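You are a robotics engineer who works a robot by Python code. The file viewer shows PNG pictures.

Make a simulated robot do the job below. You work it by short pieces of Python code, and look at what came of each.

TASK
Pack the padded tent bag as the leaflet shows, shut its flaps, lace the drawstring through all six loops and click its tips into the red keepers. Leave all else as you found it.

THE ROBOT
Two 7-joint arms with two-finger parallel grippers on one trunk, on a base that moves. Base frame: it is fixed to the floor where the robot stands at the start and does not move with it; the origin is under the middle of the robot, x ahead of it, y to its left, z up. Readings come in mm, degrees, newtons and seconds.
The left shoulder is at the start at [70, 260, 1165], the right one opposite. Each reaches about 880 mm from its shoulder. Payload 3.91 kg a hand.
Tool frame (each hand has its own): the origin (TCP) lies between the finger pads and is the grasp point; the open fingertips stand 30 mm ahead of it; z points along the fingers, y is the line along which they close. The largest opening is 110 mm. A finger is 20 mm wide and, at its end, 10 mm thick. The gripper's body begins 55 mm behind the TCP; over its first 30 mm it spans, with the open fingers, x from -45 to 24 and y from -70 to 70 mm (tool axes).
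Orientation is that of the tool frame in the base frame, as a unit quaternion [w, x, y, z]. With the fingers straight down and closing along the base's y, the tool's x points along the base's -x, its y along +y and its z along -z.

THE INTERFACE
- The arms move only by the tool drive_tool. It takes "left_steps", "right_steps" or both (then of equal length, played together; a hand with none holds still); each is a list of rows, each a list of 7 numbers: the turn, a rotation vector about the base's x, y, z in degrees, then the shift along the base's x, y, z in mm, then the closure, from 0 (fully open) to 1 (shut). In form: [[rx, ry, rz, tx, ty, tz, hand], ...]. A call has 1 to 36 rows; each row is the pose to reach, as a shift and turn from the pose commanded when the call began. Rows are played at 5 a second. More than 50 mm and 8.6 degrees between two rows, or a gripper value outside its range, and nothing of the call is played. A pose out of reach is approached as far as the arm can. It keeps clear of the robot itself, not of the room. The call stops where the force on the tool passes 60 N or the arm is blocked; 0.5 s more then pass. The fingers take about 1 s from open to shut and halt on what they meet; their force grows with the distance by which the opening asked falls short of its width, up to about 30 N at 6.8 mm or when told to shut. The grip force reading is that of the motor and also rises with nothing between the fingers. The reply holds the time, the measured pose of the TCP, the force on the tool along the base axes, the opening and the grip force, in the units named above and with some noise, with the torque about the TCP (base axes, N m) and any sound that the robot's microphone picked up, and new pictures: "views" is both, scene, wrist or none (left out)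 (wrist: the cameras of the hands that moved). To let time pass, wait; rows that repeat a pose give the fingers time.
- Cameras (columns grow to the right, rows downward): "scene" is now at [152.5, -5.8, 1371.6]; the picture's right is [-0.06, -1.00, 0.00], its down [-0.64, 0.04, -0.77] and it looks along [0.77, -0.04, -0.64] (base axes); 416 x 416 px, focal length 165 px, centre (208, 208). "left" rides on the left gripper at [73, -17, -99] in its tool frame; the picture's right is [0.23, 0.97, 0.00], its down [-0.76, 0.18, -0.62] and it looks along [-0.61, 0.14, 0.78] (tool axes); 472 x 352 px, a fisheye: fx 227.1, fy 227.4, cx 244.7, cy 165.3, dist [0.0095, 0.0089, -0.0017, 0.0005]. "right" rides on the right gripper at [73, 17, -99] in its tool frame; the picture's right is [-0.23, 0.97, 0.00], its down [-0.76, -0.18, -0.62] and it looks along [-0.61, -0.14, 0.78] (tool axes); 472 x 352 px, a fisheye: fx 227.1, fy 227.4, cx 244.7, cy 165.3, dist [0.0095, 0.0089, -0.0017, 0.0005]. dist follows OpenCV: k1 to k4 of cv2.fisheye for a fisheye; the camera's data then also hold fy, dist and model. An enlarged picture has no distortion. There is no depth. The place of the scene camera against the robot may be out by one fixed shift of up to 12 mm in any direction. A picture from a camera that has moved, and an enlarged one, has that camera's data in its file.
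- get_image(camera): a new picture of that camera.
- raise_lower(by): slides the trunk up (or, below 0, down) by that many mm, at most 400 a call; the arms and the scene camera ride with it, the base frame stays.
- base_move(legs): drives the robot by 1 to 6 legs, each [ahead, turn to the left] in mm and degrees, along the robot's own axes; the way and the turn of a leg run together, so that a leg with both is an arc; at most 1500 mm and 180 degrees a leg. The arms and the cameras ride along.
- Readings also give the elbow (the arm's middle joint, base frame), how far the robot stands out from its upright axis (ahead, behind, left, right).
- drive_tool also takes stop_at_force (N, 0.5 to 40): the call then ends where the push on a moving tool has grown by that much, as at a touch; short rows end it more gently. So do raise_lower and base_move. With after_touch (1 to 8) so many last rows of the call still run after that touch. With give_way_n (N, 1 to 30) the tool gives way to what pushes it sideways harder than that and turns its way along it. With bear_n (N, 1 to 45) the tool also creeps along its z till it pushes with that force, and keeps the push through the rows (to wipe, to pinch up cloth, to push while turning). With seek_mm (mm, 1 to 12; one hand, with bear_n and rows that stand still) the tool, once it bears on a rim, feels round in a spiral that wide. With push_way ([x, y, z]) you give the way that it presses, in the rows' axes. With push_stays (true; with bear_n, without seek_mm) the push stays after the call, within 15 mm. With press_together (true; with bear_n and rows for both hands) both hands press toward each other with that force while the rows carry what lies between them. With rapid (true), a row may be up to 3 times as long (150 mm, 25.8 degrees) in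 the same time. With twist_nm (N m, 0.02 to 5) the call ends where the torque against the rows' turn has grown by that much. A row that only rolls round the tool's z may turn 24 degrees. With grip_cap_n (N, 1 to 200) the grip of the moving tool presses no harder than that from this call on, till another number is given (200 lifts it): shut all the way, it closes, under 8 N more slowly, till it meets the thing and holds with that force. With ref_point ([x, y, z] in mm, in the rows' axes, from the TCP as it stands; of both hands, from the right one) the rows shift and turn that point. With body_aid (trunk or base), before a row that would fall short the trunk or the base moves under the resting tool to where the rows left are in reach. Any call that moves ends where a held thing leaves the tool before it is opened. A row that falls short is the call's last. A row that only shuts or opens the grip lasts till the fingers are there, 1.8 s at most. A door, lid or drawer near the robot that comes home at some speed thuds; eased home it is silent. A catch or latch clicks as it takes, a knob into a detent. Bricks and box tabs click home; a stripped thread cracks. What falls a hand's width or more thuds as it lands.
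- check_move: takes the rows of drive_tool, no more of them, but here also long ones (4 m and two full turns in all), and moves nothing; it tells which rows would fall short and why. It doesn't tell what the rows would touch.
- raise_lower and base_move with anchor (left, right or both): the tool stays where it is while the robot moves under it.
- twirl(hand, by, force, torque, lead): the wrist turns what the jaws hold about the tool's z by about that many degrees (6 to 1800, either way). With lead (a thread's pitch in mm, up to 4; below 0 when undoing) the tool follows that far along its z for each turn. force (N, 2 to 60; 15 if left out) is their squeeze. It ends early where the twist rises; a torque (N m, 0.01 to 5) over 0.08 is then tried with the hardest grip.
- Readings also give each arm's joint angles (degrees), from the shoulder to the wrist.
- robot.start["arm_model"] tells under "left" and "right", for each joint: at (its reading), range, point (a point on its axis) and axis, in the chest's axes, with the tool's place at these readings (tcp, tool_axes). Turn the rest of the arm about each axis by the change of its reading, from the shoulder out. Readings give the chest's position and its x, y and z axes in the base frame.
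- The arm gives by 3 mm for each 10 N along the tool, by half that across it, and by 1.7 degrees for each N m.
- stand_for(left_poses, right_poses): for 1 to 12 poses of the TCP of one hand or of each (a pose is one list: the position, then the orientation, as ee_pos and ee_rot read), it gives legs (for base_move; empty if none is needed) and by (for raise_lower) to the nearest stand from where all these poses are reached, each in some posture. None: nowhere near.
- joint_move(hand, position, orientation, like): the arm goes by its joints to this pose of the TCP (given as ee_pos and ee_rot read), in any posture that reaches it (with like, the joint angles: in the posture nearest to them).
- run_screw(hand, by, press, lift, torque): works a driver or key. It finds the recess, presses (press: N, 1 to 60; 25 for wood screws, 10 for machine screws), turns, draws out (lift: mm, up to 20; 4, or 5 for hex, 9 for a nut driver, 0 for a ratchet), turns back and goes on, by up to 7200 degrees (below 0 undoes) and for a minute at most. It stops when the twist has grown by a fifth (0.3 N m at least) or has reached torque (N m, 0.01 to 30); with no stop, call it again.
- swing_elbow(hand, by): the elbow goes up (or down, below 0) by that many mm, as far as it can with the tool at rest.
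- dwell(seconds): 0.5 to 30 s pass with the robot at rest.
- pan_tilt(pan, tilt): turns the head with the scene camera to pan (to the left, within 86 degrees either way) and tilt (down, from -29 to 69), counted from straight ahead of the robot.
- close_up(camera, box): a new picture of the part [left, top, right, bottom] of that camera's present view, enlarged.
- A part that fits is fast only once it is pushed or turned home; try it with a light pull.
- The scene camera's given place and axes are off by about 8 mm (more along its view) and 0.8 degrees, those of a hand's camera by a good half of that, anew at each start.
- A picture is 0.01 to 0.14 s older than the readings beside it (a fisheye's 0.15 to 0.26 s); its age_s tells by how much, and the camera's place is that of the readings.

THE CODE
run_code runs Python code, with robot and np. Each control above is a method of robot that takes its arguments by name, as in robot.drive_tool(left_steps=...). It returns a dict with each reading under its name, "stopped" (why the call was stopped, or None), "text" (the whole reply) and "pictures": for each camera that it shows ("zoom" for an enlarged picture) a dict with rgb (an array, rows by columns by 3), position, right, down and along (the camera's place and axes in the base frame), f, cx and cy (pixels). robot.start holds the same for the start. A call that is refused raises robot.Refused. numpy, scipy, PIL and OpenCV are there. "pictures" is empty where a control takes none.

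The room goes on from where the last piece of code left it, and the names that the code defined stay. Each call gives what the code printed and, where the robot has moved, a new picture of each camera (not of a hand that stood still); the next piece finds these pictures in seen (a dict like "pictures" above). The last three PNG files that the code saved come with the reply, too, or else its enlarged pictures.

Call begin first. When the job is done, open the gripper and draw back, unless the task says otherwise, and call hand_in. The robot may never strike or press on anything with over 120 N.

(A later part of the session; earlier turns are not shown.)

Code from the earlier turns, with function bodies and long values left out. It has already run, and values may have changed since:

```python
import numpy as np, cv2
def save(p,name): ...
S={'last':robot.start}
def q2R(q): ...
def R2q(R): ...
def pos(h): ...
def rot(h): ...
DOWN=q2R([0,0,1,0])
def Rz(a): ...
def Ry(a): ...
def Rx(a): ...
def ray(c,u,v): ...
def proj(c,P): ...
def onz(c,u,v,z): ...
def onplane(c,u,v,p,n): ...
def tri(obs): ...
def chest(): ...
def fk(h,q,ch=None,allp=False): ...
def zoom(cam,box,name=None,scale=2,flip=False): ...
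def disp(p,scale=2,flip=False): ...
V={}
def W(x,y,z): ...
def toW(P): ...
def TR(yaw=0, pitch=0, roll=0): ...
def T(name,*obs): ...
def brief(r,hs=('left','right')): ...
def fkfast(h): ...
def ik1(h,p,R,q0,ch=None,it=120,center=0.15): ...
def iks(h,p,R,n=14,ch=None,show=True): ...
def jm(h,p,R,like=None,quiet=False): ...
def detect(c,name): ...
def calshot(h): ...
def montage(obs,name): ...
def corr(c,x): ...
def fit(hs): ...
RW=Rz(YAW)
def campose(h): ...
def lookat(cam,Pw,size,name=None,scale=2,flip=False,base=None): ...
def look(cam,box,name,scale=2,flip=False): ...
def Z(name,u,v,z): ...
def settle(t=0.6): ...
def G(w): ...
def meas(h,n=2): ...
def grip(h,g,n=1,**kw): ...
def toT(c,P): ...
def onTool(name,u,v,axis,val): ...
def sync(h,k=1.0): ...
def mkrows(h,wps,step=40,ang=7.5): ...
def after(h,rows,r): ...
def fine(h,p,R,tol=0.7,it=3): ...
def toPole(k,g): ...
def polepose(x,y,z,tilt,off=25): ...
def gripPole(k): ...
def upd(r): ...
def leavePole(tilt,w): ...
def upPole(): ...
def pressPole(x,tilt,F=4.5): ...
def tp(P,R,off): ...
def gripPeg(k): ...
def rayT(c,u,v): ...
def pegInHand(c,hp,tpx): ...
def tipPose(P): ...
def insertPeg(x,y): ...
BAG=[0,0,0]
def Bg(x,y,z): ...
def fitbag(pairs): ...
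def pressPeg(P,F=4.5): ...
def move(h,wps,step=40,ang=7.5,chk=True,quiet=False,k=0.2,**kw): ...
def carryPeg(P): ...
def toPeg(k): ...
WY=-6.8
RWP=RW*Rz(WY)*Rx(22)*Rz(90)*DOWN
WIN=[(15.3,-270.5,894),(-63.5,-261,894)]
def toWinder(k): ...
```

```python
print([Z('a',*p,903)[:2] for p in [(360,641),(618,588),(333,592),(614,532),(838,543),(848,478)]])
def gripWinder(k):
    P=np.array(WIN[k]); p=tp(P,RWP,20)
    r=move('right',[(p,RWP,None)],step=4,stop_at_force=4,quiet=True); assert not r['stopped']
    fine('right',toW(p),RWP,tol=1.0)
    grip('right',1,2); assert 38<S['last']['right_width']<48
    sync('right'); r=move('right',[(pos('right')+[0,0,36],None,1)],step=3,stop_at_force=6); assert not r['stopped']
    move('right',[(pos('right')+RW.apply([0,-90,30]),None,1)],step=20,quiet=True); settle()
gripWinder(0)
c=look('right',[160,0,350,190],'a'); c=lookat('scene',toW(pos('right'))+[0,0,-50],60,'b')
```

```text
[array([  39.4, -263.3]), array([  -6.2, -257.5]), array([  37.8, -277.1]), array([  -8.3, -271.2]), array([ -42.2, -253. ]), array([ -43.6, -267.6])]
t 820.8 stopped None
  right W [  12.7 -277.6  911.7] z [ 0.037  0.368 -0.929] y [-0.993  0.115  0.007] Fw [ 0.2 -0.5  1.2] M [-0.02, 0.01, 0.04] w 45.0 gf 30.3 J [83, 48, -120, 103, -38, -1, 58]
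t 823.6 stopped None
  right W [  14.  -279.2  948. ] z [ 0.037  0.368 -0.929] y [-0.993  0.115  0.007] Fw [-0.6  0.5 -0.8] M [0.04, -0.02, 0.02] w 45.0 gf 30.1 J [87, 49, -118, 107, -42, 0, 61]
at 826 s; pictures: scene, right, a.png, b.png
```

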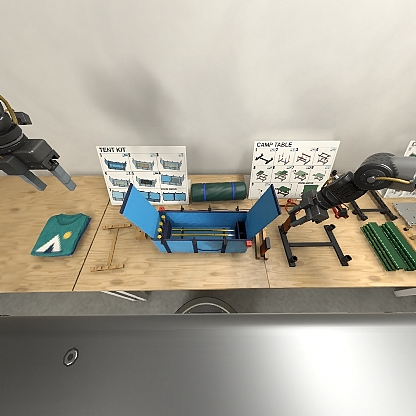

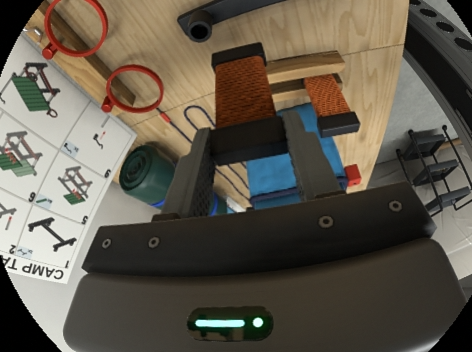

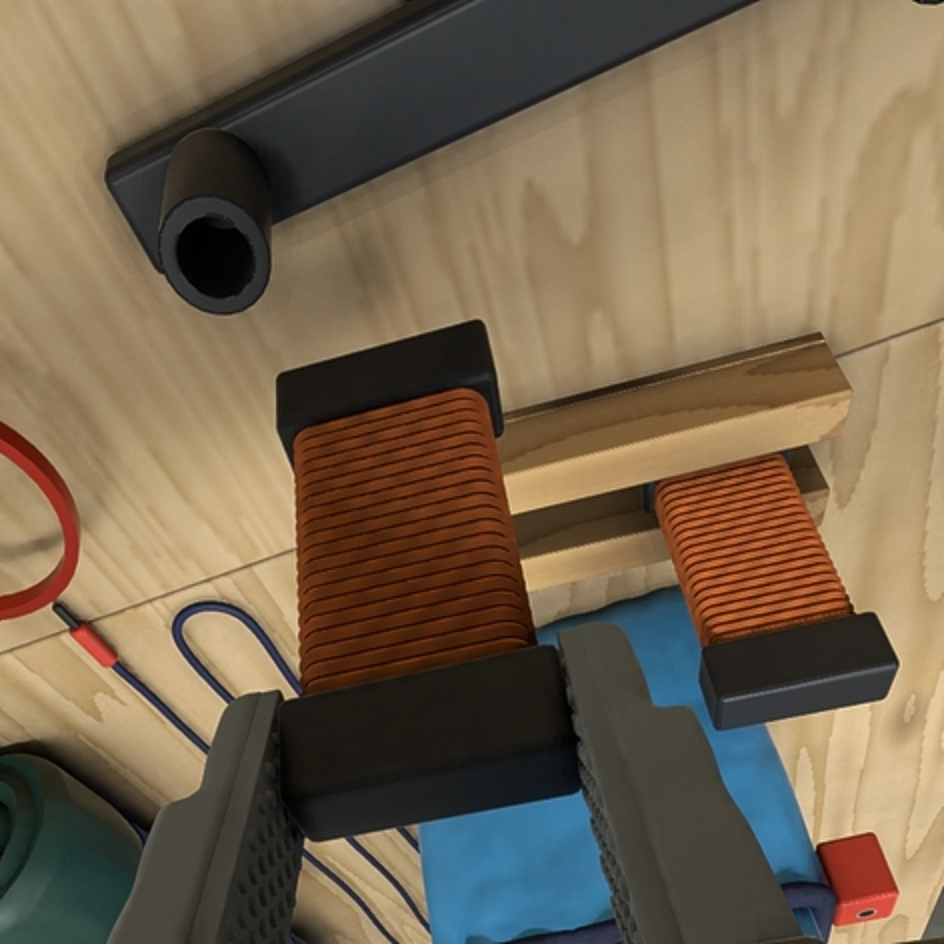

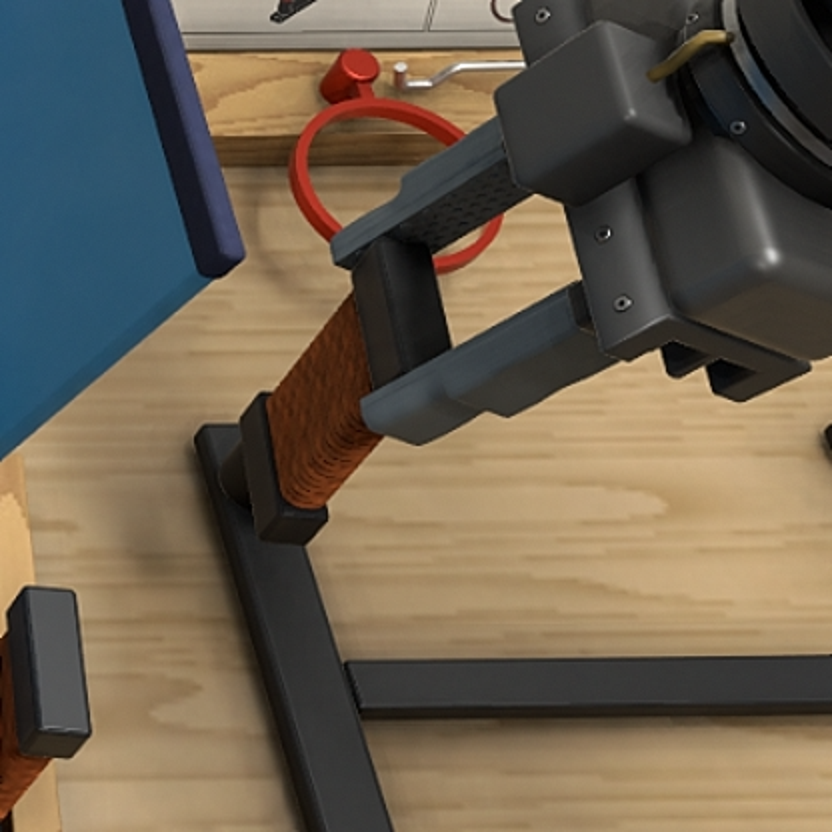

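```python
def edgeT(c,p1,p2,w):
    o,d1=rayT(c,*p1); o,d2=rayT(c,*p2)
    A=np.stack([d1,-d2],1); s=np.linalg.lstsq(A,np.array([0,w*np.sign(d1[1]-d2[1]),0]),rcond=None)[0]
    return o+(d1*s[0]+d2*s[1])/2
ca=V['a']
eb=edgeT(ca,(276,372),(484,317),45.5); et=edgeT(ca,(286,797),(577,735),45.5); ef=edgeT(ca,(309,842),(583,791),45.5)
print(eb,et,ef,np.linalg.norm(eb-et),np.degrees(np.arctan2(eb[0]-et[0],eb[2]-et[2])))
RWB=RW*Rz(BAG[2])*Rx(-22)*Rz(270)*DOWN
footT=np.array([0,0,20.])+np.array([np.sin(np.radians(22)),0,np.cos(np.radians(22))])*103.5
print('nominal foot centre',footT,'cam side edge',footT+7.5*np.array([np.cos(np.radians(22)),0,-np.sin(np.radians(22))]))
```

```text
[ 42.4843714    0.6001038  108.27619219] [0.016753   0.84161028 9.73351148] [-11.68160141   0.67737476  12.16284303] 107.30431892775489 23.313944980328017
nominal foot centre [ 38.77178242   0.         115.96352895] cam side edge [ 45.72566133   0.         113.1539795 ]
at 826 s; pictures: none, as the robot has not moved
```

```python
footT=np.array([35.2,0.3,116.3]); RWB=RW*Rz(BAG[2])*Rx(-23)*Rz(270)*DOWN
def footPose(P): return W(*P)-RWB.apply(footT)
def carryWinder(P):
    x,y=P[:2]
    move('right',[(W(-10,-390,1280),TR(110,0,15),1),(W(-10,-200,1300),TR(190),1),(W(0,-90,1290),RWB,1),(footPose((x,-120,950)),RWB,1),(footPose((x,y,945)),RWB,1),(footPose((x,y,890)),RWB,1)],step=35,quiet=True)
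    fine('right',toW(footPose((x,y,875))),RWB); brief(S['last'],('right',))
    lookat('right',(x,-173,875),130,'a'); lookat('scene',(x,-173,900),50,'b')
carryWinder(Bg(28.5,-174,0))
```

```text
t 844.5 stopped None
  right W [  21.2 -158.4  994.4] z [-0.018 -0.391 -0.92 ] y [ 0.999 -0.038 -0.004] Fw [ 0.1 -0.3 -0.9] M [0.0, 0.0, -0.01] w 45.0 gf 30.0 J [102, -3, -133, 97, -68, 11, -83]
at 845 s; pictures: scene, right, a.png, b.png
```

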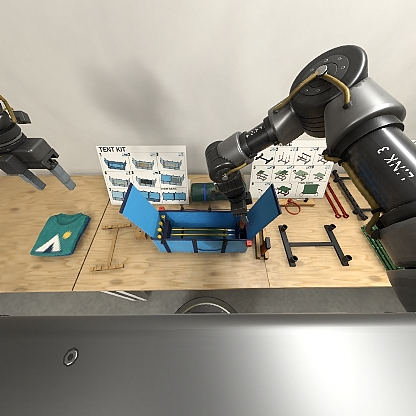

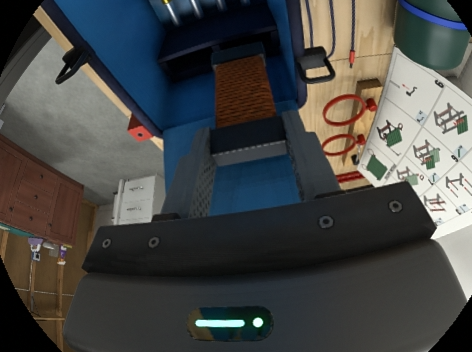

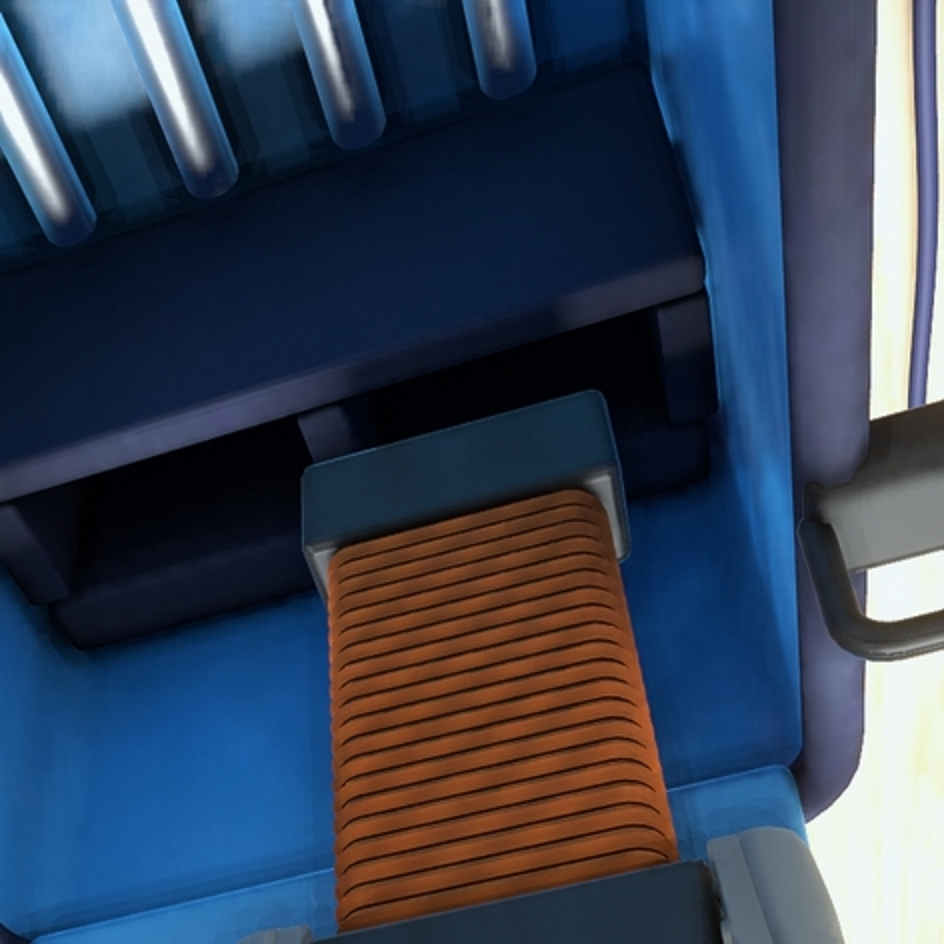

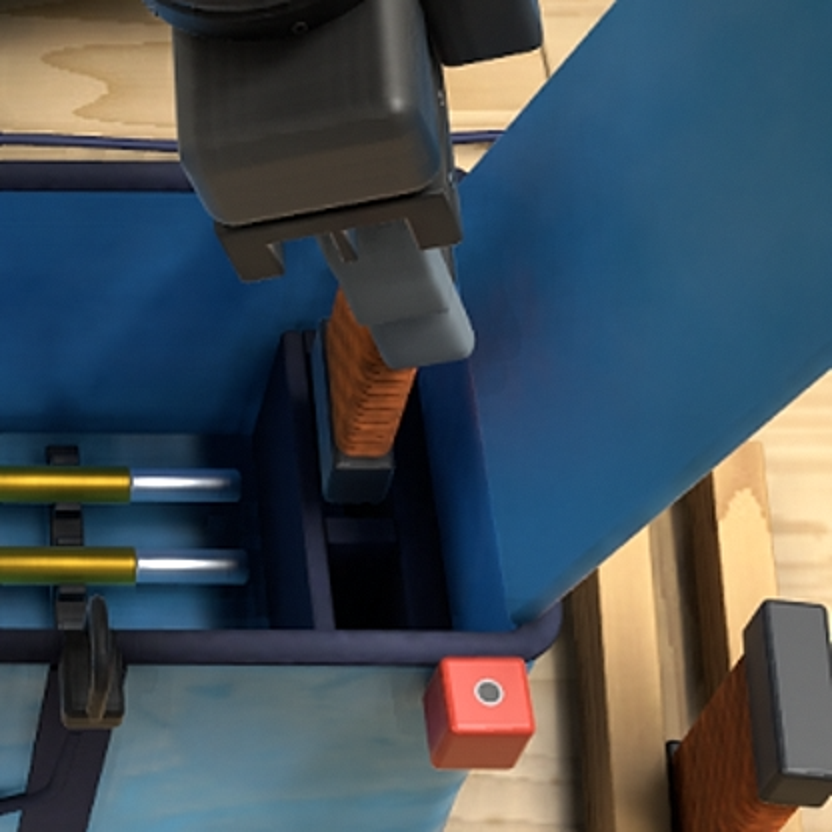

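```python
print('pocket rear',[Z('a',*p,865) for p in [(345,403),(655,308),(671,421)]],'div',Z('a',298,416,865),'front',Z('a',10,504,865),Z('a',70,598,865))
print('foot',[Z('a',*p,875) for p in [(301,468),(604,388)]], 'foot in W',toW(pos('right')+rot('right').apply(footT)))
```

```text
pocket rear [array([   5.6, -159.8,  865. ]), array([  53.7, -160.6,  865. ]), array([  53.7, -178.1,  865. ])] div [  -2.  -159.4  865. ] front [ -51.3 -158.6  865. ] [ -51.7 -176.8  865. ]
foot [array([  -2.4, -161.4,  875. ]), array([  44.2, -163.7,  875. ])] foot in W [  20.55146336 -171.51689982  873.59642275]
at 845 s; pictures: none, as the robot has not moved
```

```python
BAG[:]=[3.4,3.3,-0.9]
RWB=RW*Rz(-0.6)*Rx(-23)*Rz(270)*DOWN
fine('right',toW(footPose((29.3,-170.3,871))),RWB); brief(S['last'],('right',))
c=lookat('right',(29,-173,875),130,'a'); c=lookat('scene',(29,-173,900),50,'b')
```

```text
t 850.3 stopped None
  right W [  29.3 -155.9  990.6] z [-0.008 -0.389 -0.921] y [ 1.    -0.013 -0.003] Fw [ 0.4 -0.1 -0.7] M [0.0, 0.01, 0.01] w 45.0 gf 29.7 J [101, -4, -134, 95, -68, 10, -85]
at 850 s; pictures: scene, right, a.png, b.png
```

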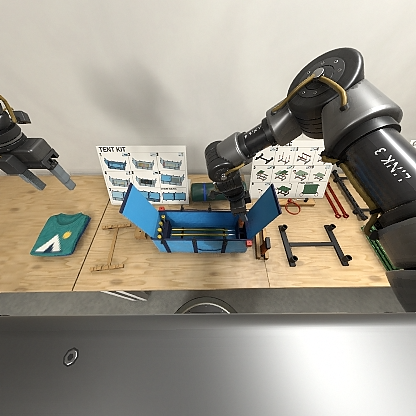

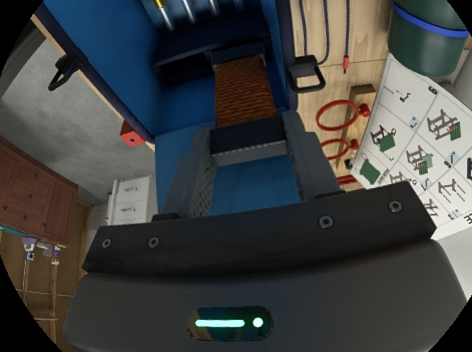

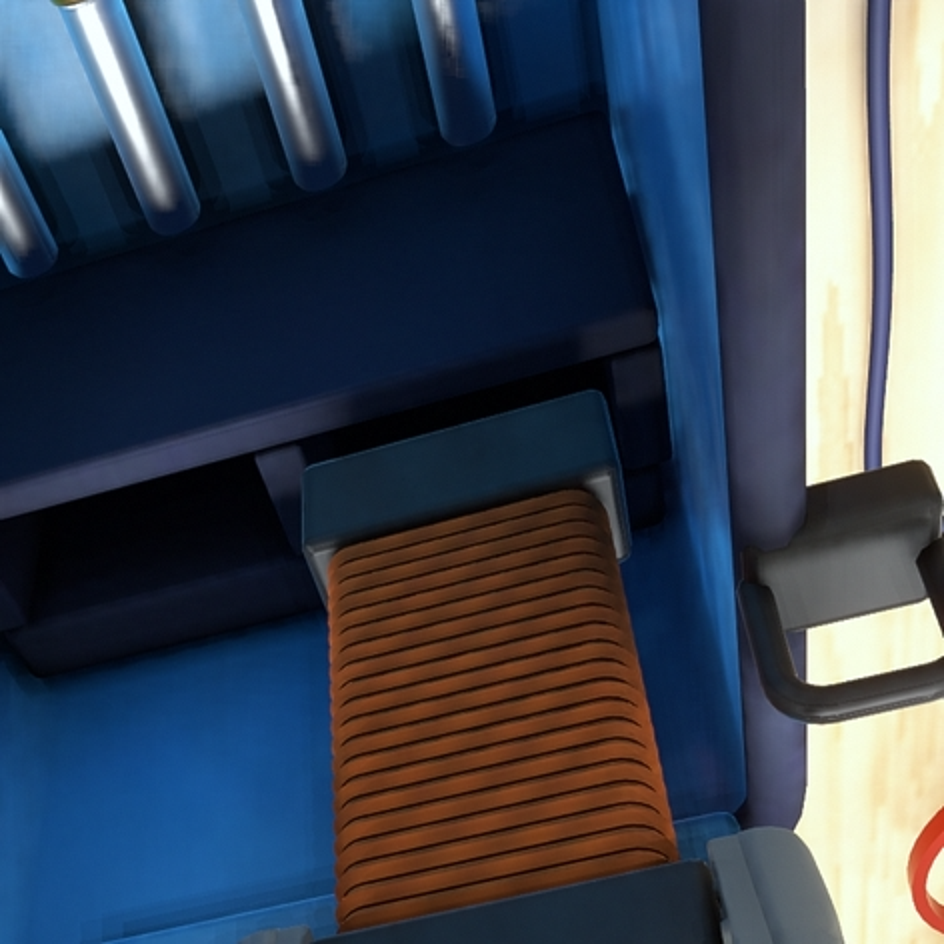

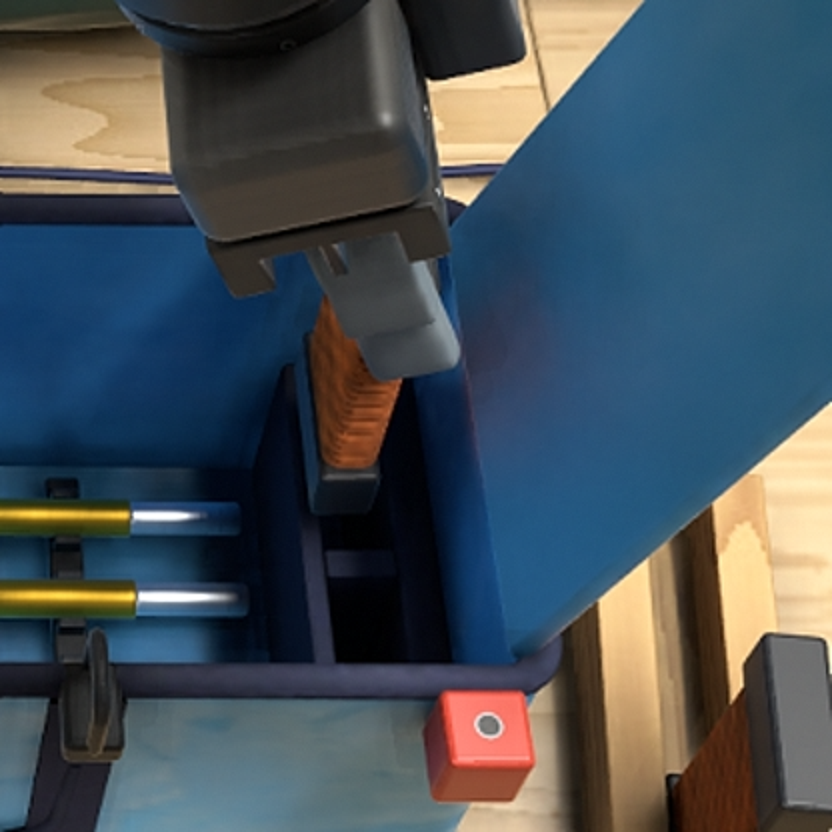

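```python
move('right',[(footPose((29.3,-175.3,871)),RWB,1)],step=3,quiet=True); fine('right',toW(footPose((29.3,-175.3,869))),RWB)
r=move('right',[(footPose((29.3,-175.3,863)),RWB,1)],step=1,stop_at_force=3); settle()
c=lookat('right',(29,-173,875),130,'a'); c=lookat('scene',(29,-173,900),50,'b')
```

```text
t 858.6 stopped None
  right W [  29.5 -162.3  984.4] z [-0.001 -0.387 -0.922] y [ 1.    -0.009  0.002] Fw [-0.4 -0.4  0.1] M [0.02, -0.03, -0.01] w 45.0 gf 29.9 J [101, -3, -134, 96, -67, 9, -85]
at 859 s; pictures: scene, right, a.png, b.png
```

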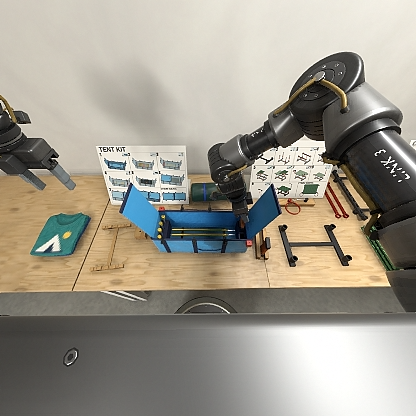

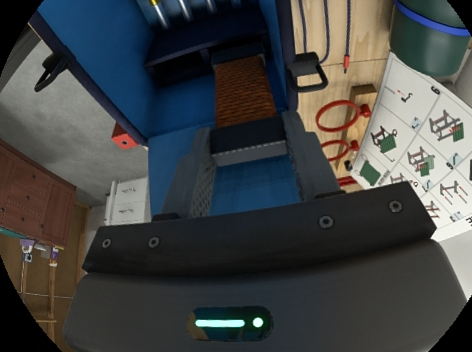

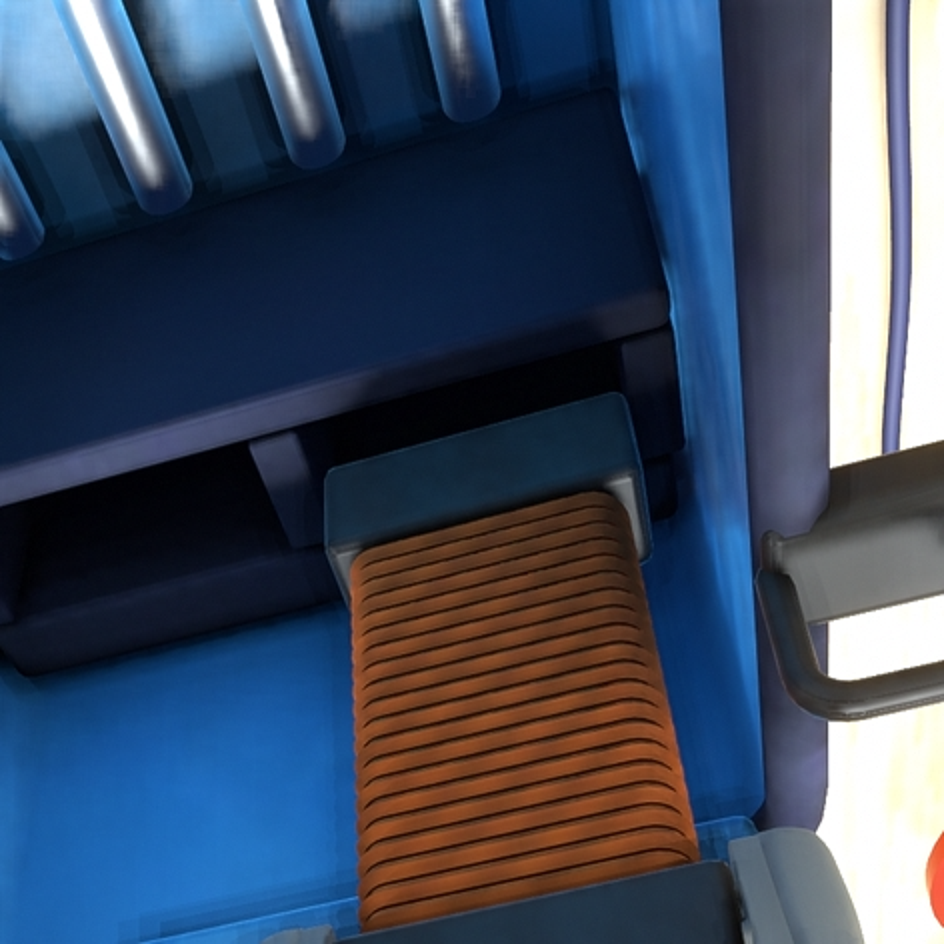

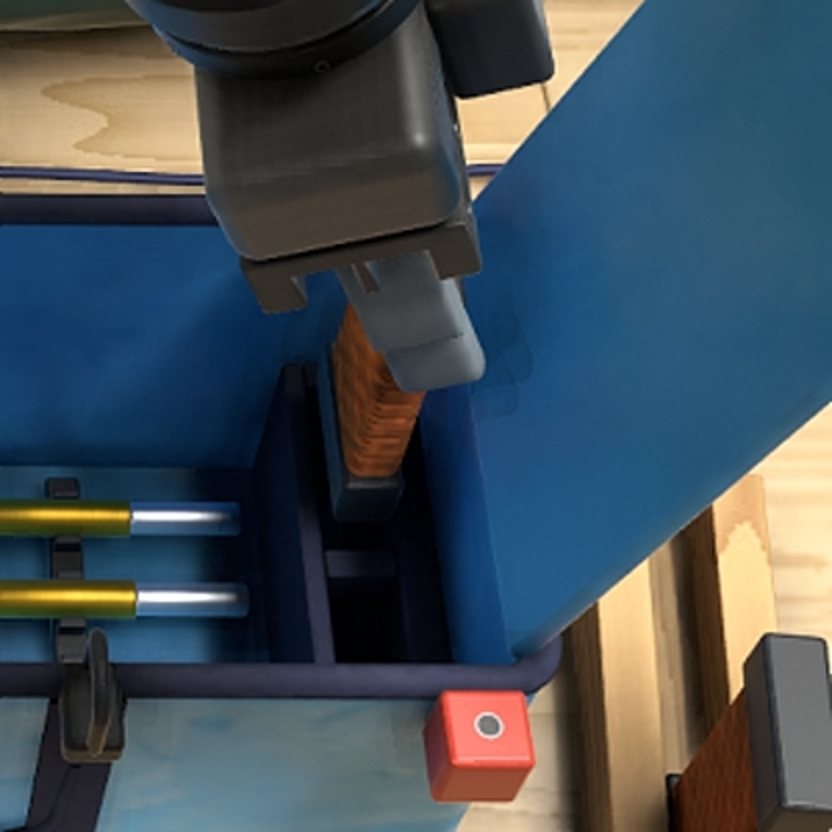

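```python
r=move('right',[(footPose((28.3,-175.3,862)),RWB,1),(footPose((28.3,-175.3,840)),RWB,1)],step=1.2,stop_at_force=4)
if not r['stopped']:
    r=move('right',[(footPose((28.3,-175.3,812)),RWB,1)],step=2,stop_at_force=4)
settle(); print(toW(pos('right')+rot('right').apply(footT)))
c=lookat('right',(29,-173,890),170,'a'); c=lookat('scene',(29,-173,900),50,'b')
```

```text
t 863.7 stopped None
  right W [  29.1 -164.1  960.4] z [-0.001 -0.387 -0.922] y [ 1.    -0.009  0.002] Fw [-0.5  0.5 -0.8] M [-0.03, 0.01, -0.01] w 45.0 gf 29.8 J [98, -4, -136, 93, -66, 7, -86]
t 866.0 stopped stopped in row 9 (right hand): the force on the tool changed by as much as was asked; the commanded pose now lies on the row's line, as far along as the tool got
  right W [  29.  -164.6  948.5] z [-0.002 -0.386 -0.922] y [ 1.    -0.011  0.003] Fw [-0.1 -1.8 -0.9] M [0.02, 0.02, -0.07] w 45.0 gf 29.4 J [96, -2, -133, 92, -69, 5, -87]
[  29.42079716 -176.86088231  827.83164918]
at 867 s; pictures: scene, right, a.png, b.png
```

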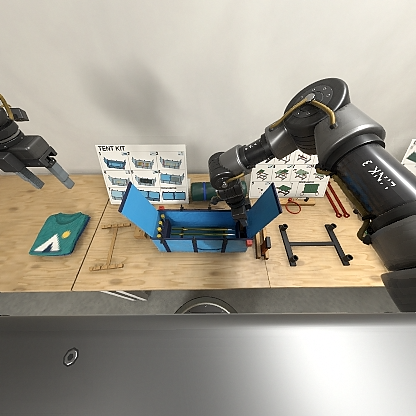

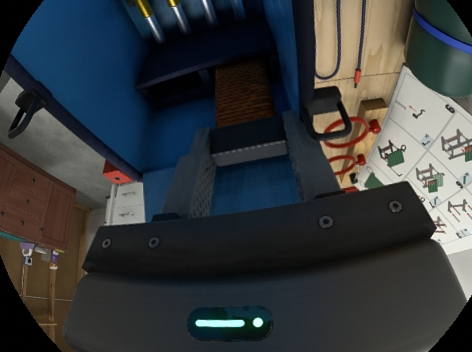

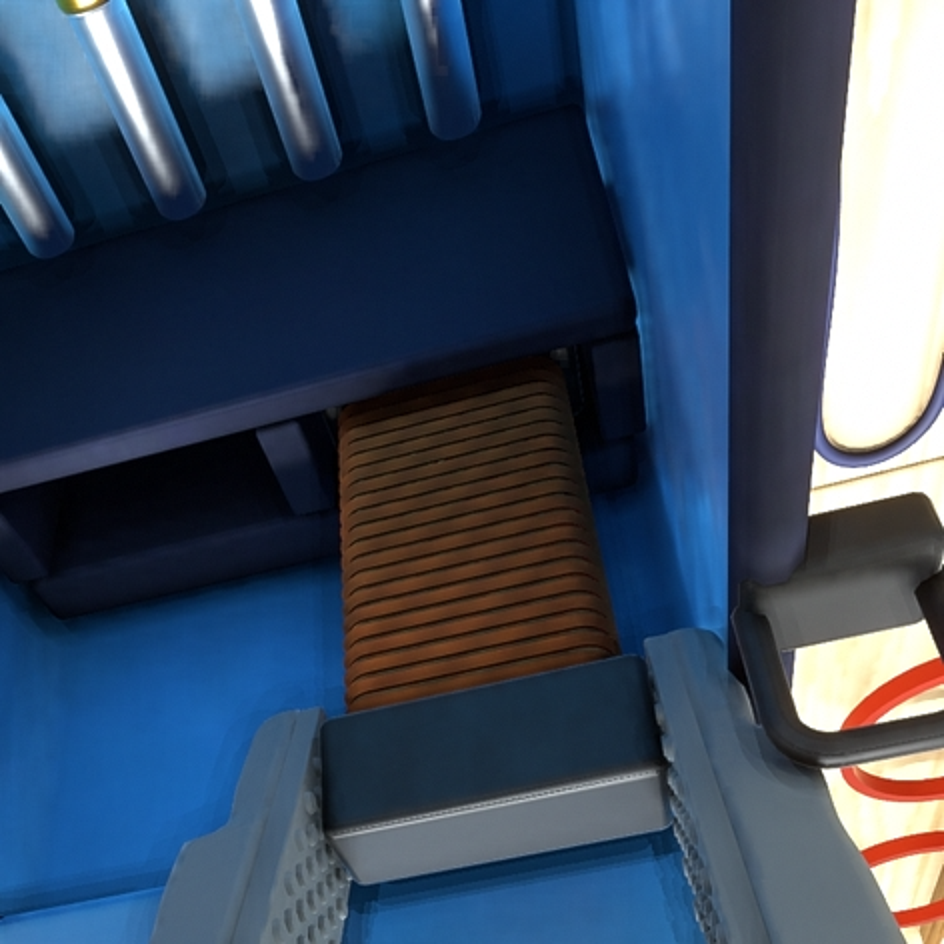

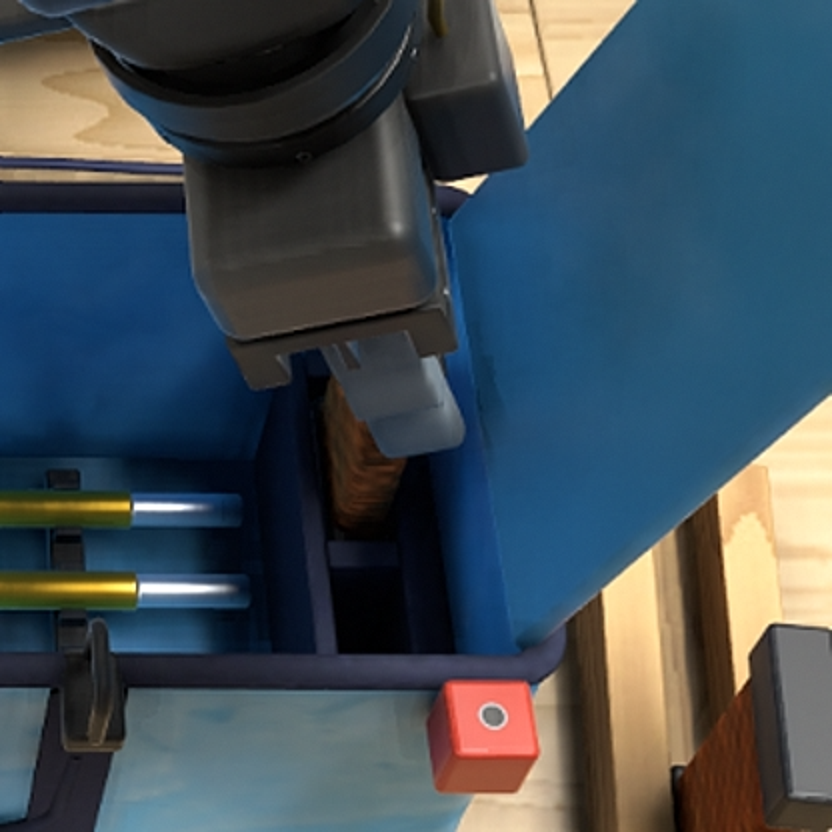

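```python
sync('right'); move('right',[(pos('right')+RW.apply([-1.2,-1,8]),None,1)],step=2,stop_at_force=4)
grip('right',G(50),3)
sync('right'); move('right',[(pos('right')+RW.apply([-2,0,10]),None,None),(pos('right')+RW.apply([-4,0,45]),None,None)],step=4,stop_at_force=4); settle()
c=lookat('right',(0,-173,890),170,'a'); c=lookat('scene',(29,-173,900),50,'b')
```

```text
t 868.0 stopped None
  right W [  27.1 -163.8  957.2] z [-0.001 -0.387 -0.922] y [ 1.    -0.009  0.002] Fw [-0.2  0.6 -1. ] M [-0.01, 0.01, 0.02] w 45.0 gf 29.7 J [96, -2, -133, 94, -70, 6, -86]
t 869.0 stopped None
  right W [  27.3 -163.7  957.3] z [-0.001 -0.387 -0.922] y [ 1.    -0.009  0.002] Fw [-0.4  0.6  0.4] M [0.0, 0.01, 0.01] w 49.6 gf 0.0 J [96, -2, -133, 94, -70, 6, -86]
t 871.8 stopped None
  right W [  23.8 -165.2 1002.1] z [-0.001 -0.387 -0.922] y [ 1.    -0.009  0.002] Fw [ 1.  -0.  -0.2] M [-0.04, -0.02, 0.0] w 49.6 gf 0.0 J [102, 0, -130, 99, -72, 8, -85]
at 872 s; pictures: scene, right, a.png, b.png
```

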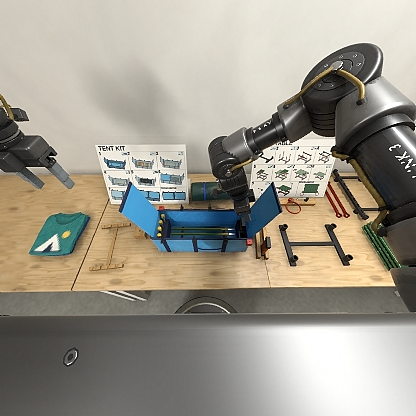

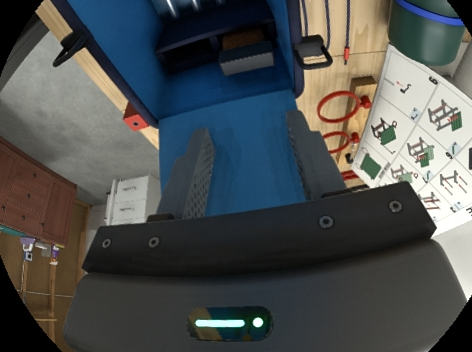

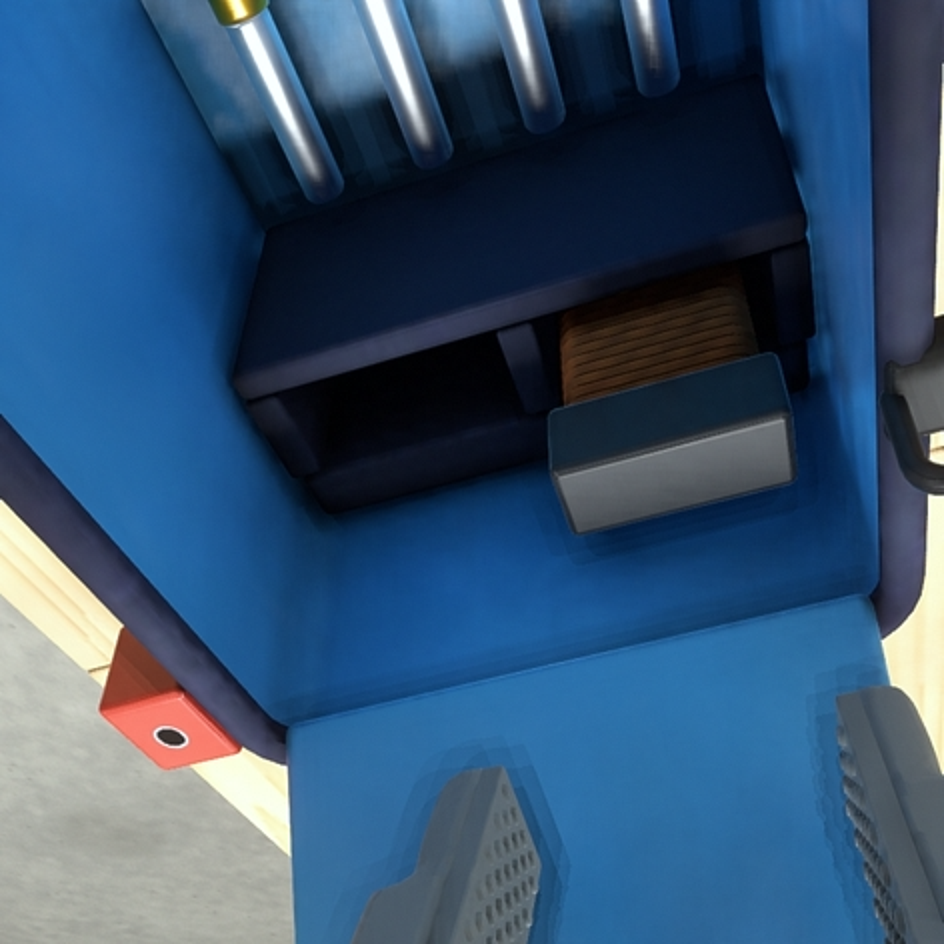

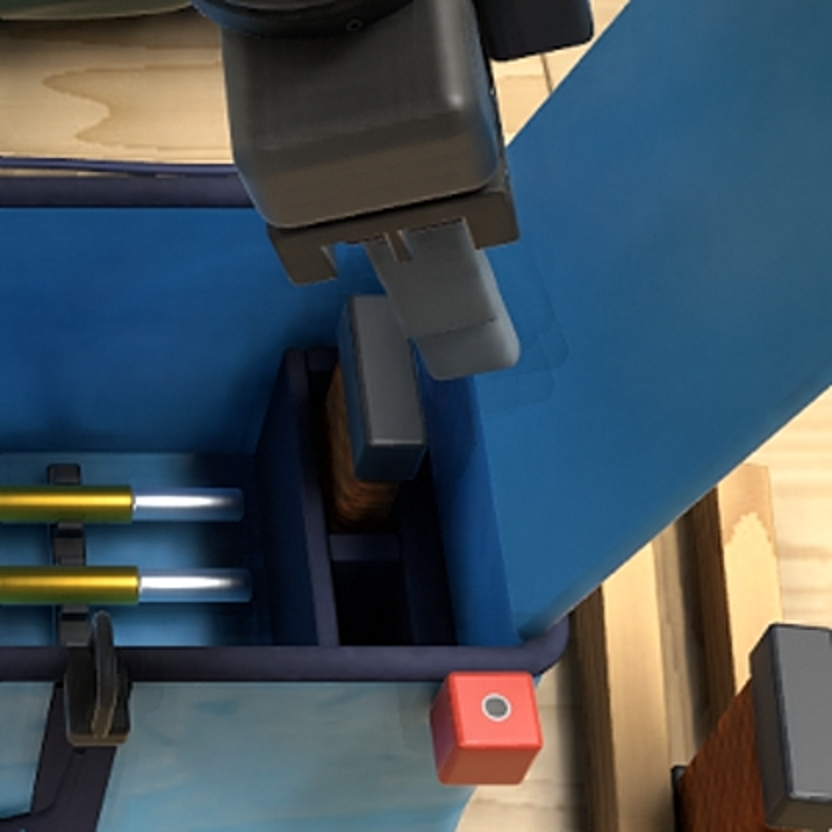

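```python
print('front pocket',[Z('a',*p,857) for p in [(277,394),(497,334),(524,414),(320,470)]],'keeper',Z('a',171,737,938))
WIN[1]=(-64.0,-260,894)
toWinder(1); gripWinder(1)
c=look('right',[160,0,350,190],'a')
```

```text
front pocket [array([ -53.2, -162.9,  857. ]), array([  -2.4, -164.3,  857. ]), array([  -3.1, -182.4,  857. ]), array([ -53.9, -181.7,  857. ])] keeper [ -74.3 -176.2  938. ]
t 891.5 stopped None
  right W [ -63.9 -267.8  912.7] z [ 0.041  0.371 -0.928] y [-0.993  0.118  0.003] Fw [0.1 0.1 0.3] M [-0.01, 0.0, -0.04] w 44.9 gf 30.3 J [83, 53, -123, 119, -36, -12, 62]
t 894.2 stopped None
  right W [ -65.  -266.8  947.7] z [ 0.043  0.372 -0.927] y [-0.993  0.118  0.001] Fw [-0.5 -0.6 -0.3] M [0.04, 0.0, -0.01] w 44.9 gf 29.6 J [87, 54, -123, 123, -39, -11, 66]
at 896 s; pictures: scene, right, a.png
```

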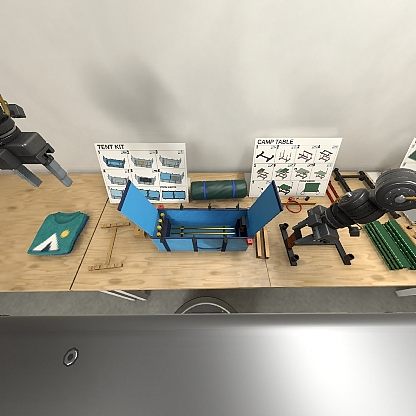

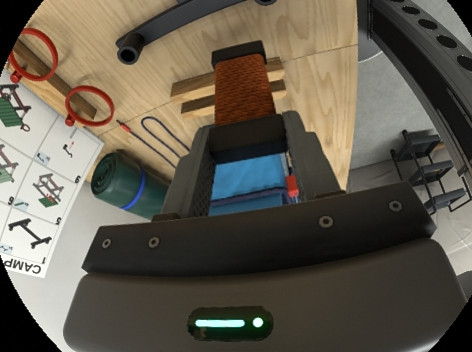

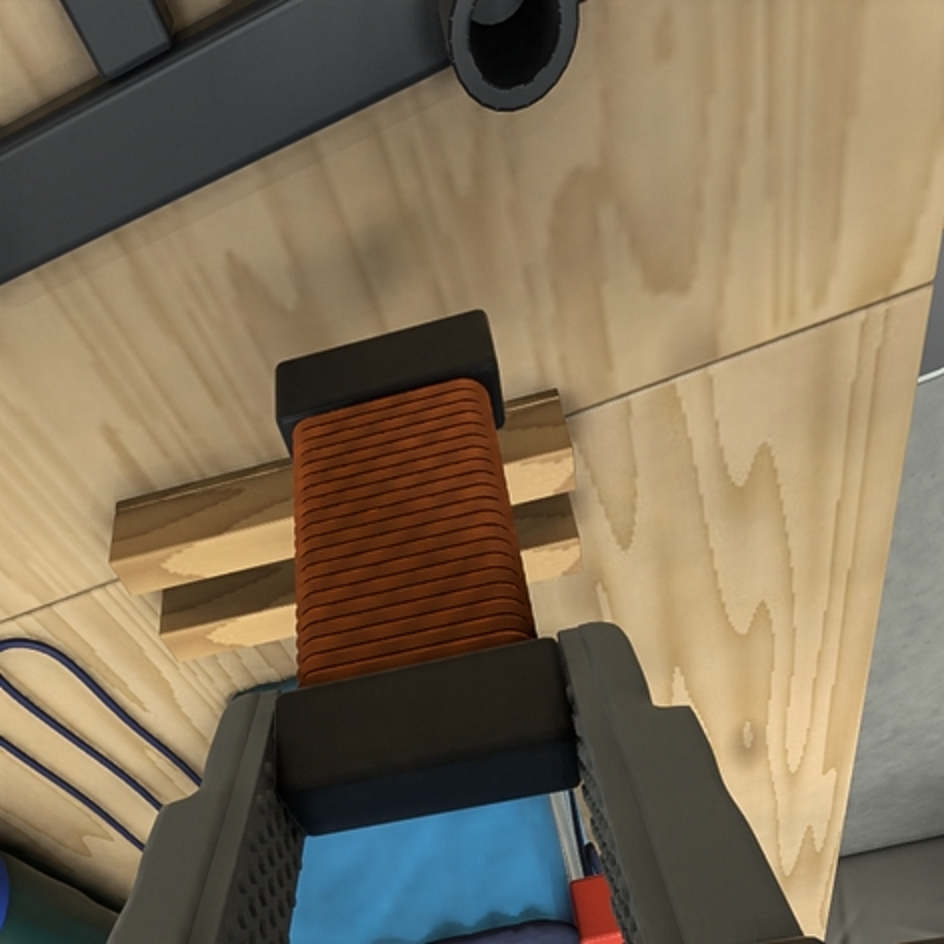

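```python
footT=np.array([37.3,0.3,115.6]); RWB=RW*Rz(-0.8)*Rx(-23.3)*Rz(270)*DOWN
def carryWinder(P):
    x,y=P[:2]
    move('right',[(W(-10,-390,1280),TR(110,0,15),1),(W(-10,-200,1300),TR(190),1),(W(0,-90,1290),RWB,1),(footPose((x,-120,950)),RWB,1),(footPose((x,y,945)),RWB,1),(footPose((x,y,890)),RWB,1)],step=35,quiet=True)
    fine('right',toW(footPose((x,y,866))),RWB); brief(S['last'],('right',))
    lookat('right',(x,-173,875),130,'a'); lookat('scene',(x,-173,900),50,'b')
carryWinder((-28.0,-174.5))
```

```text
t 913.3 stopped None
  right W [ -29.3 -162.5  987.5] z [-0.011 -0.391 -0.92 ] y [ 1.    -0.017 -0.005] Fw [-0.5  1.   0.4] M [-0.01, -0.02, 0.03] w 44.9 gf 30.4 J [103, -3, -133, 109, -66, 7, -73]
at 913 s; pictures: scene, right, a.png, b.png
```

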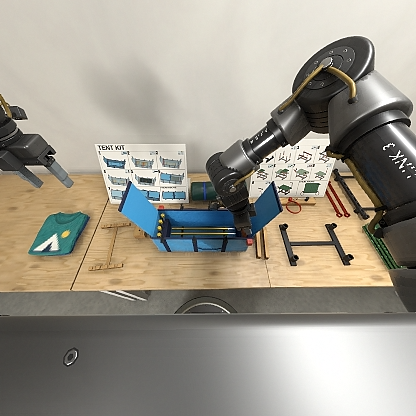

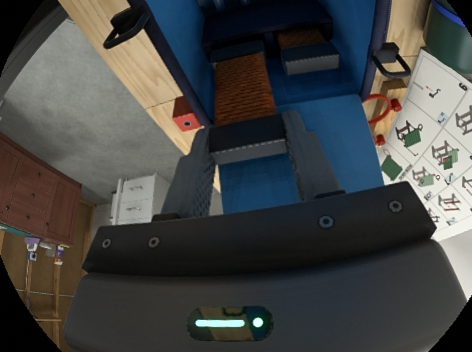

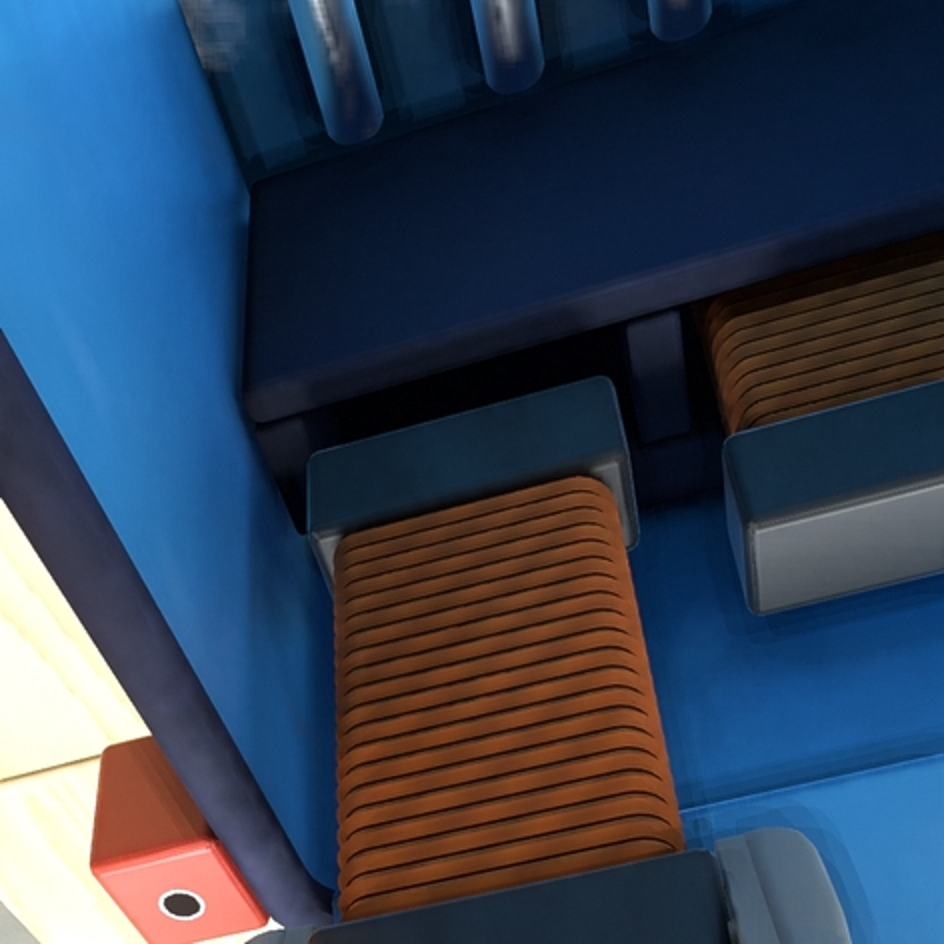

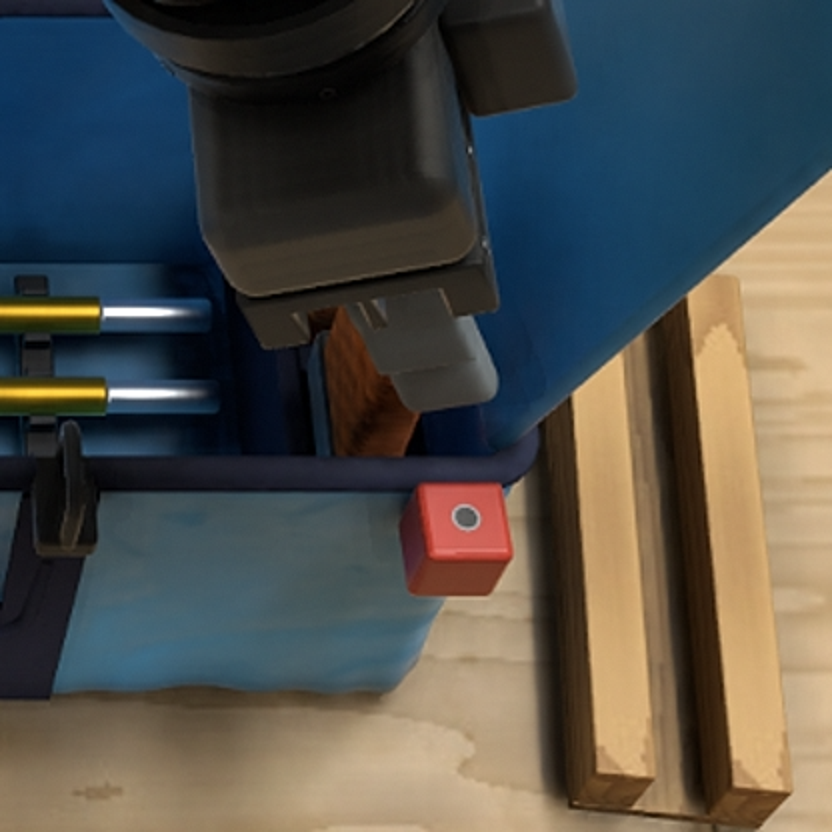

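```python
pk=[Z('a',*p,857) for p in [(302,413),(626,322),(643,444)]]; ft=[Z('a',*p,866) for p in [(307,456),(611,375)]]
print(pk,ft,toW(pos('right')+rot('right').apply(footT)))
cur=toW(pos('right')+rot('right').apply(footT))
dx=(pk[0][0]+pk[1][0])/2-(ft[0][0]+ft[1][0])/2; dy=((pk[0][1]+pk[1][1])/2-2.2)-(ft[0][1]+ft[1][1])/2
print(dx,dy); x,y=cur[0]+dx,cur[1]+dy
fine('right',toW(footPose((x,y,864))),RWB)
r=move('right',[(footPose((x,y,836)),RWB,1)],step=1.2,stop_at_force=4)
settle(); print(toW(pos('right')+rot('right').apply(footT)))
c=lookat('right',(-20,-173,890),170,'a')
```

```text
[array([ -52.9, -164.4,  857. ]), array([  -1.9, -165.4,  857. ]), array([  -2.2, -184.8,  857. ])] [array([ -52.7, -165.9,  866. ]), array([  -5.6, -167.1,  866. ])] [ -29.78245385 -173.36554707  866.52136604]
1.7500000000000036 -0.5999999999999943
t 924.0 stopped None
  right W [ -27.7 -163.2  957. ] z [ 0.001 -0.397 -0.918] y [ 1.    -0.008  0.004] Fw [-0.4 -2.1 -0.3] M [-0.19, -0.02, 0.05] w 44.9 gf 29.6 J [98, -3, -133, 106, -69, 3, -74]
[ -26.85629723 -174.90502948  835.89617228]
at 925 s; pictures: scene, right, a.png
```

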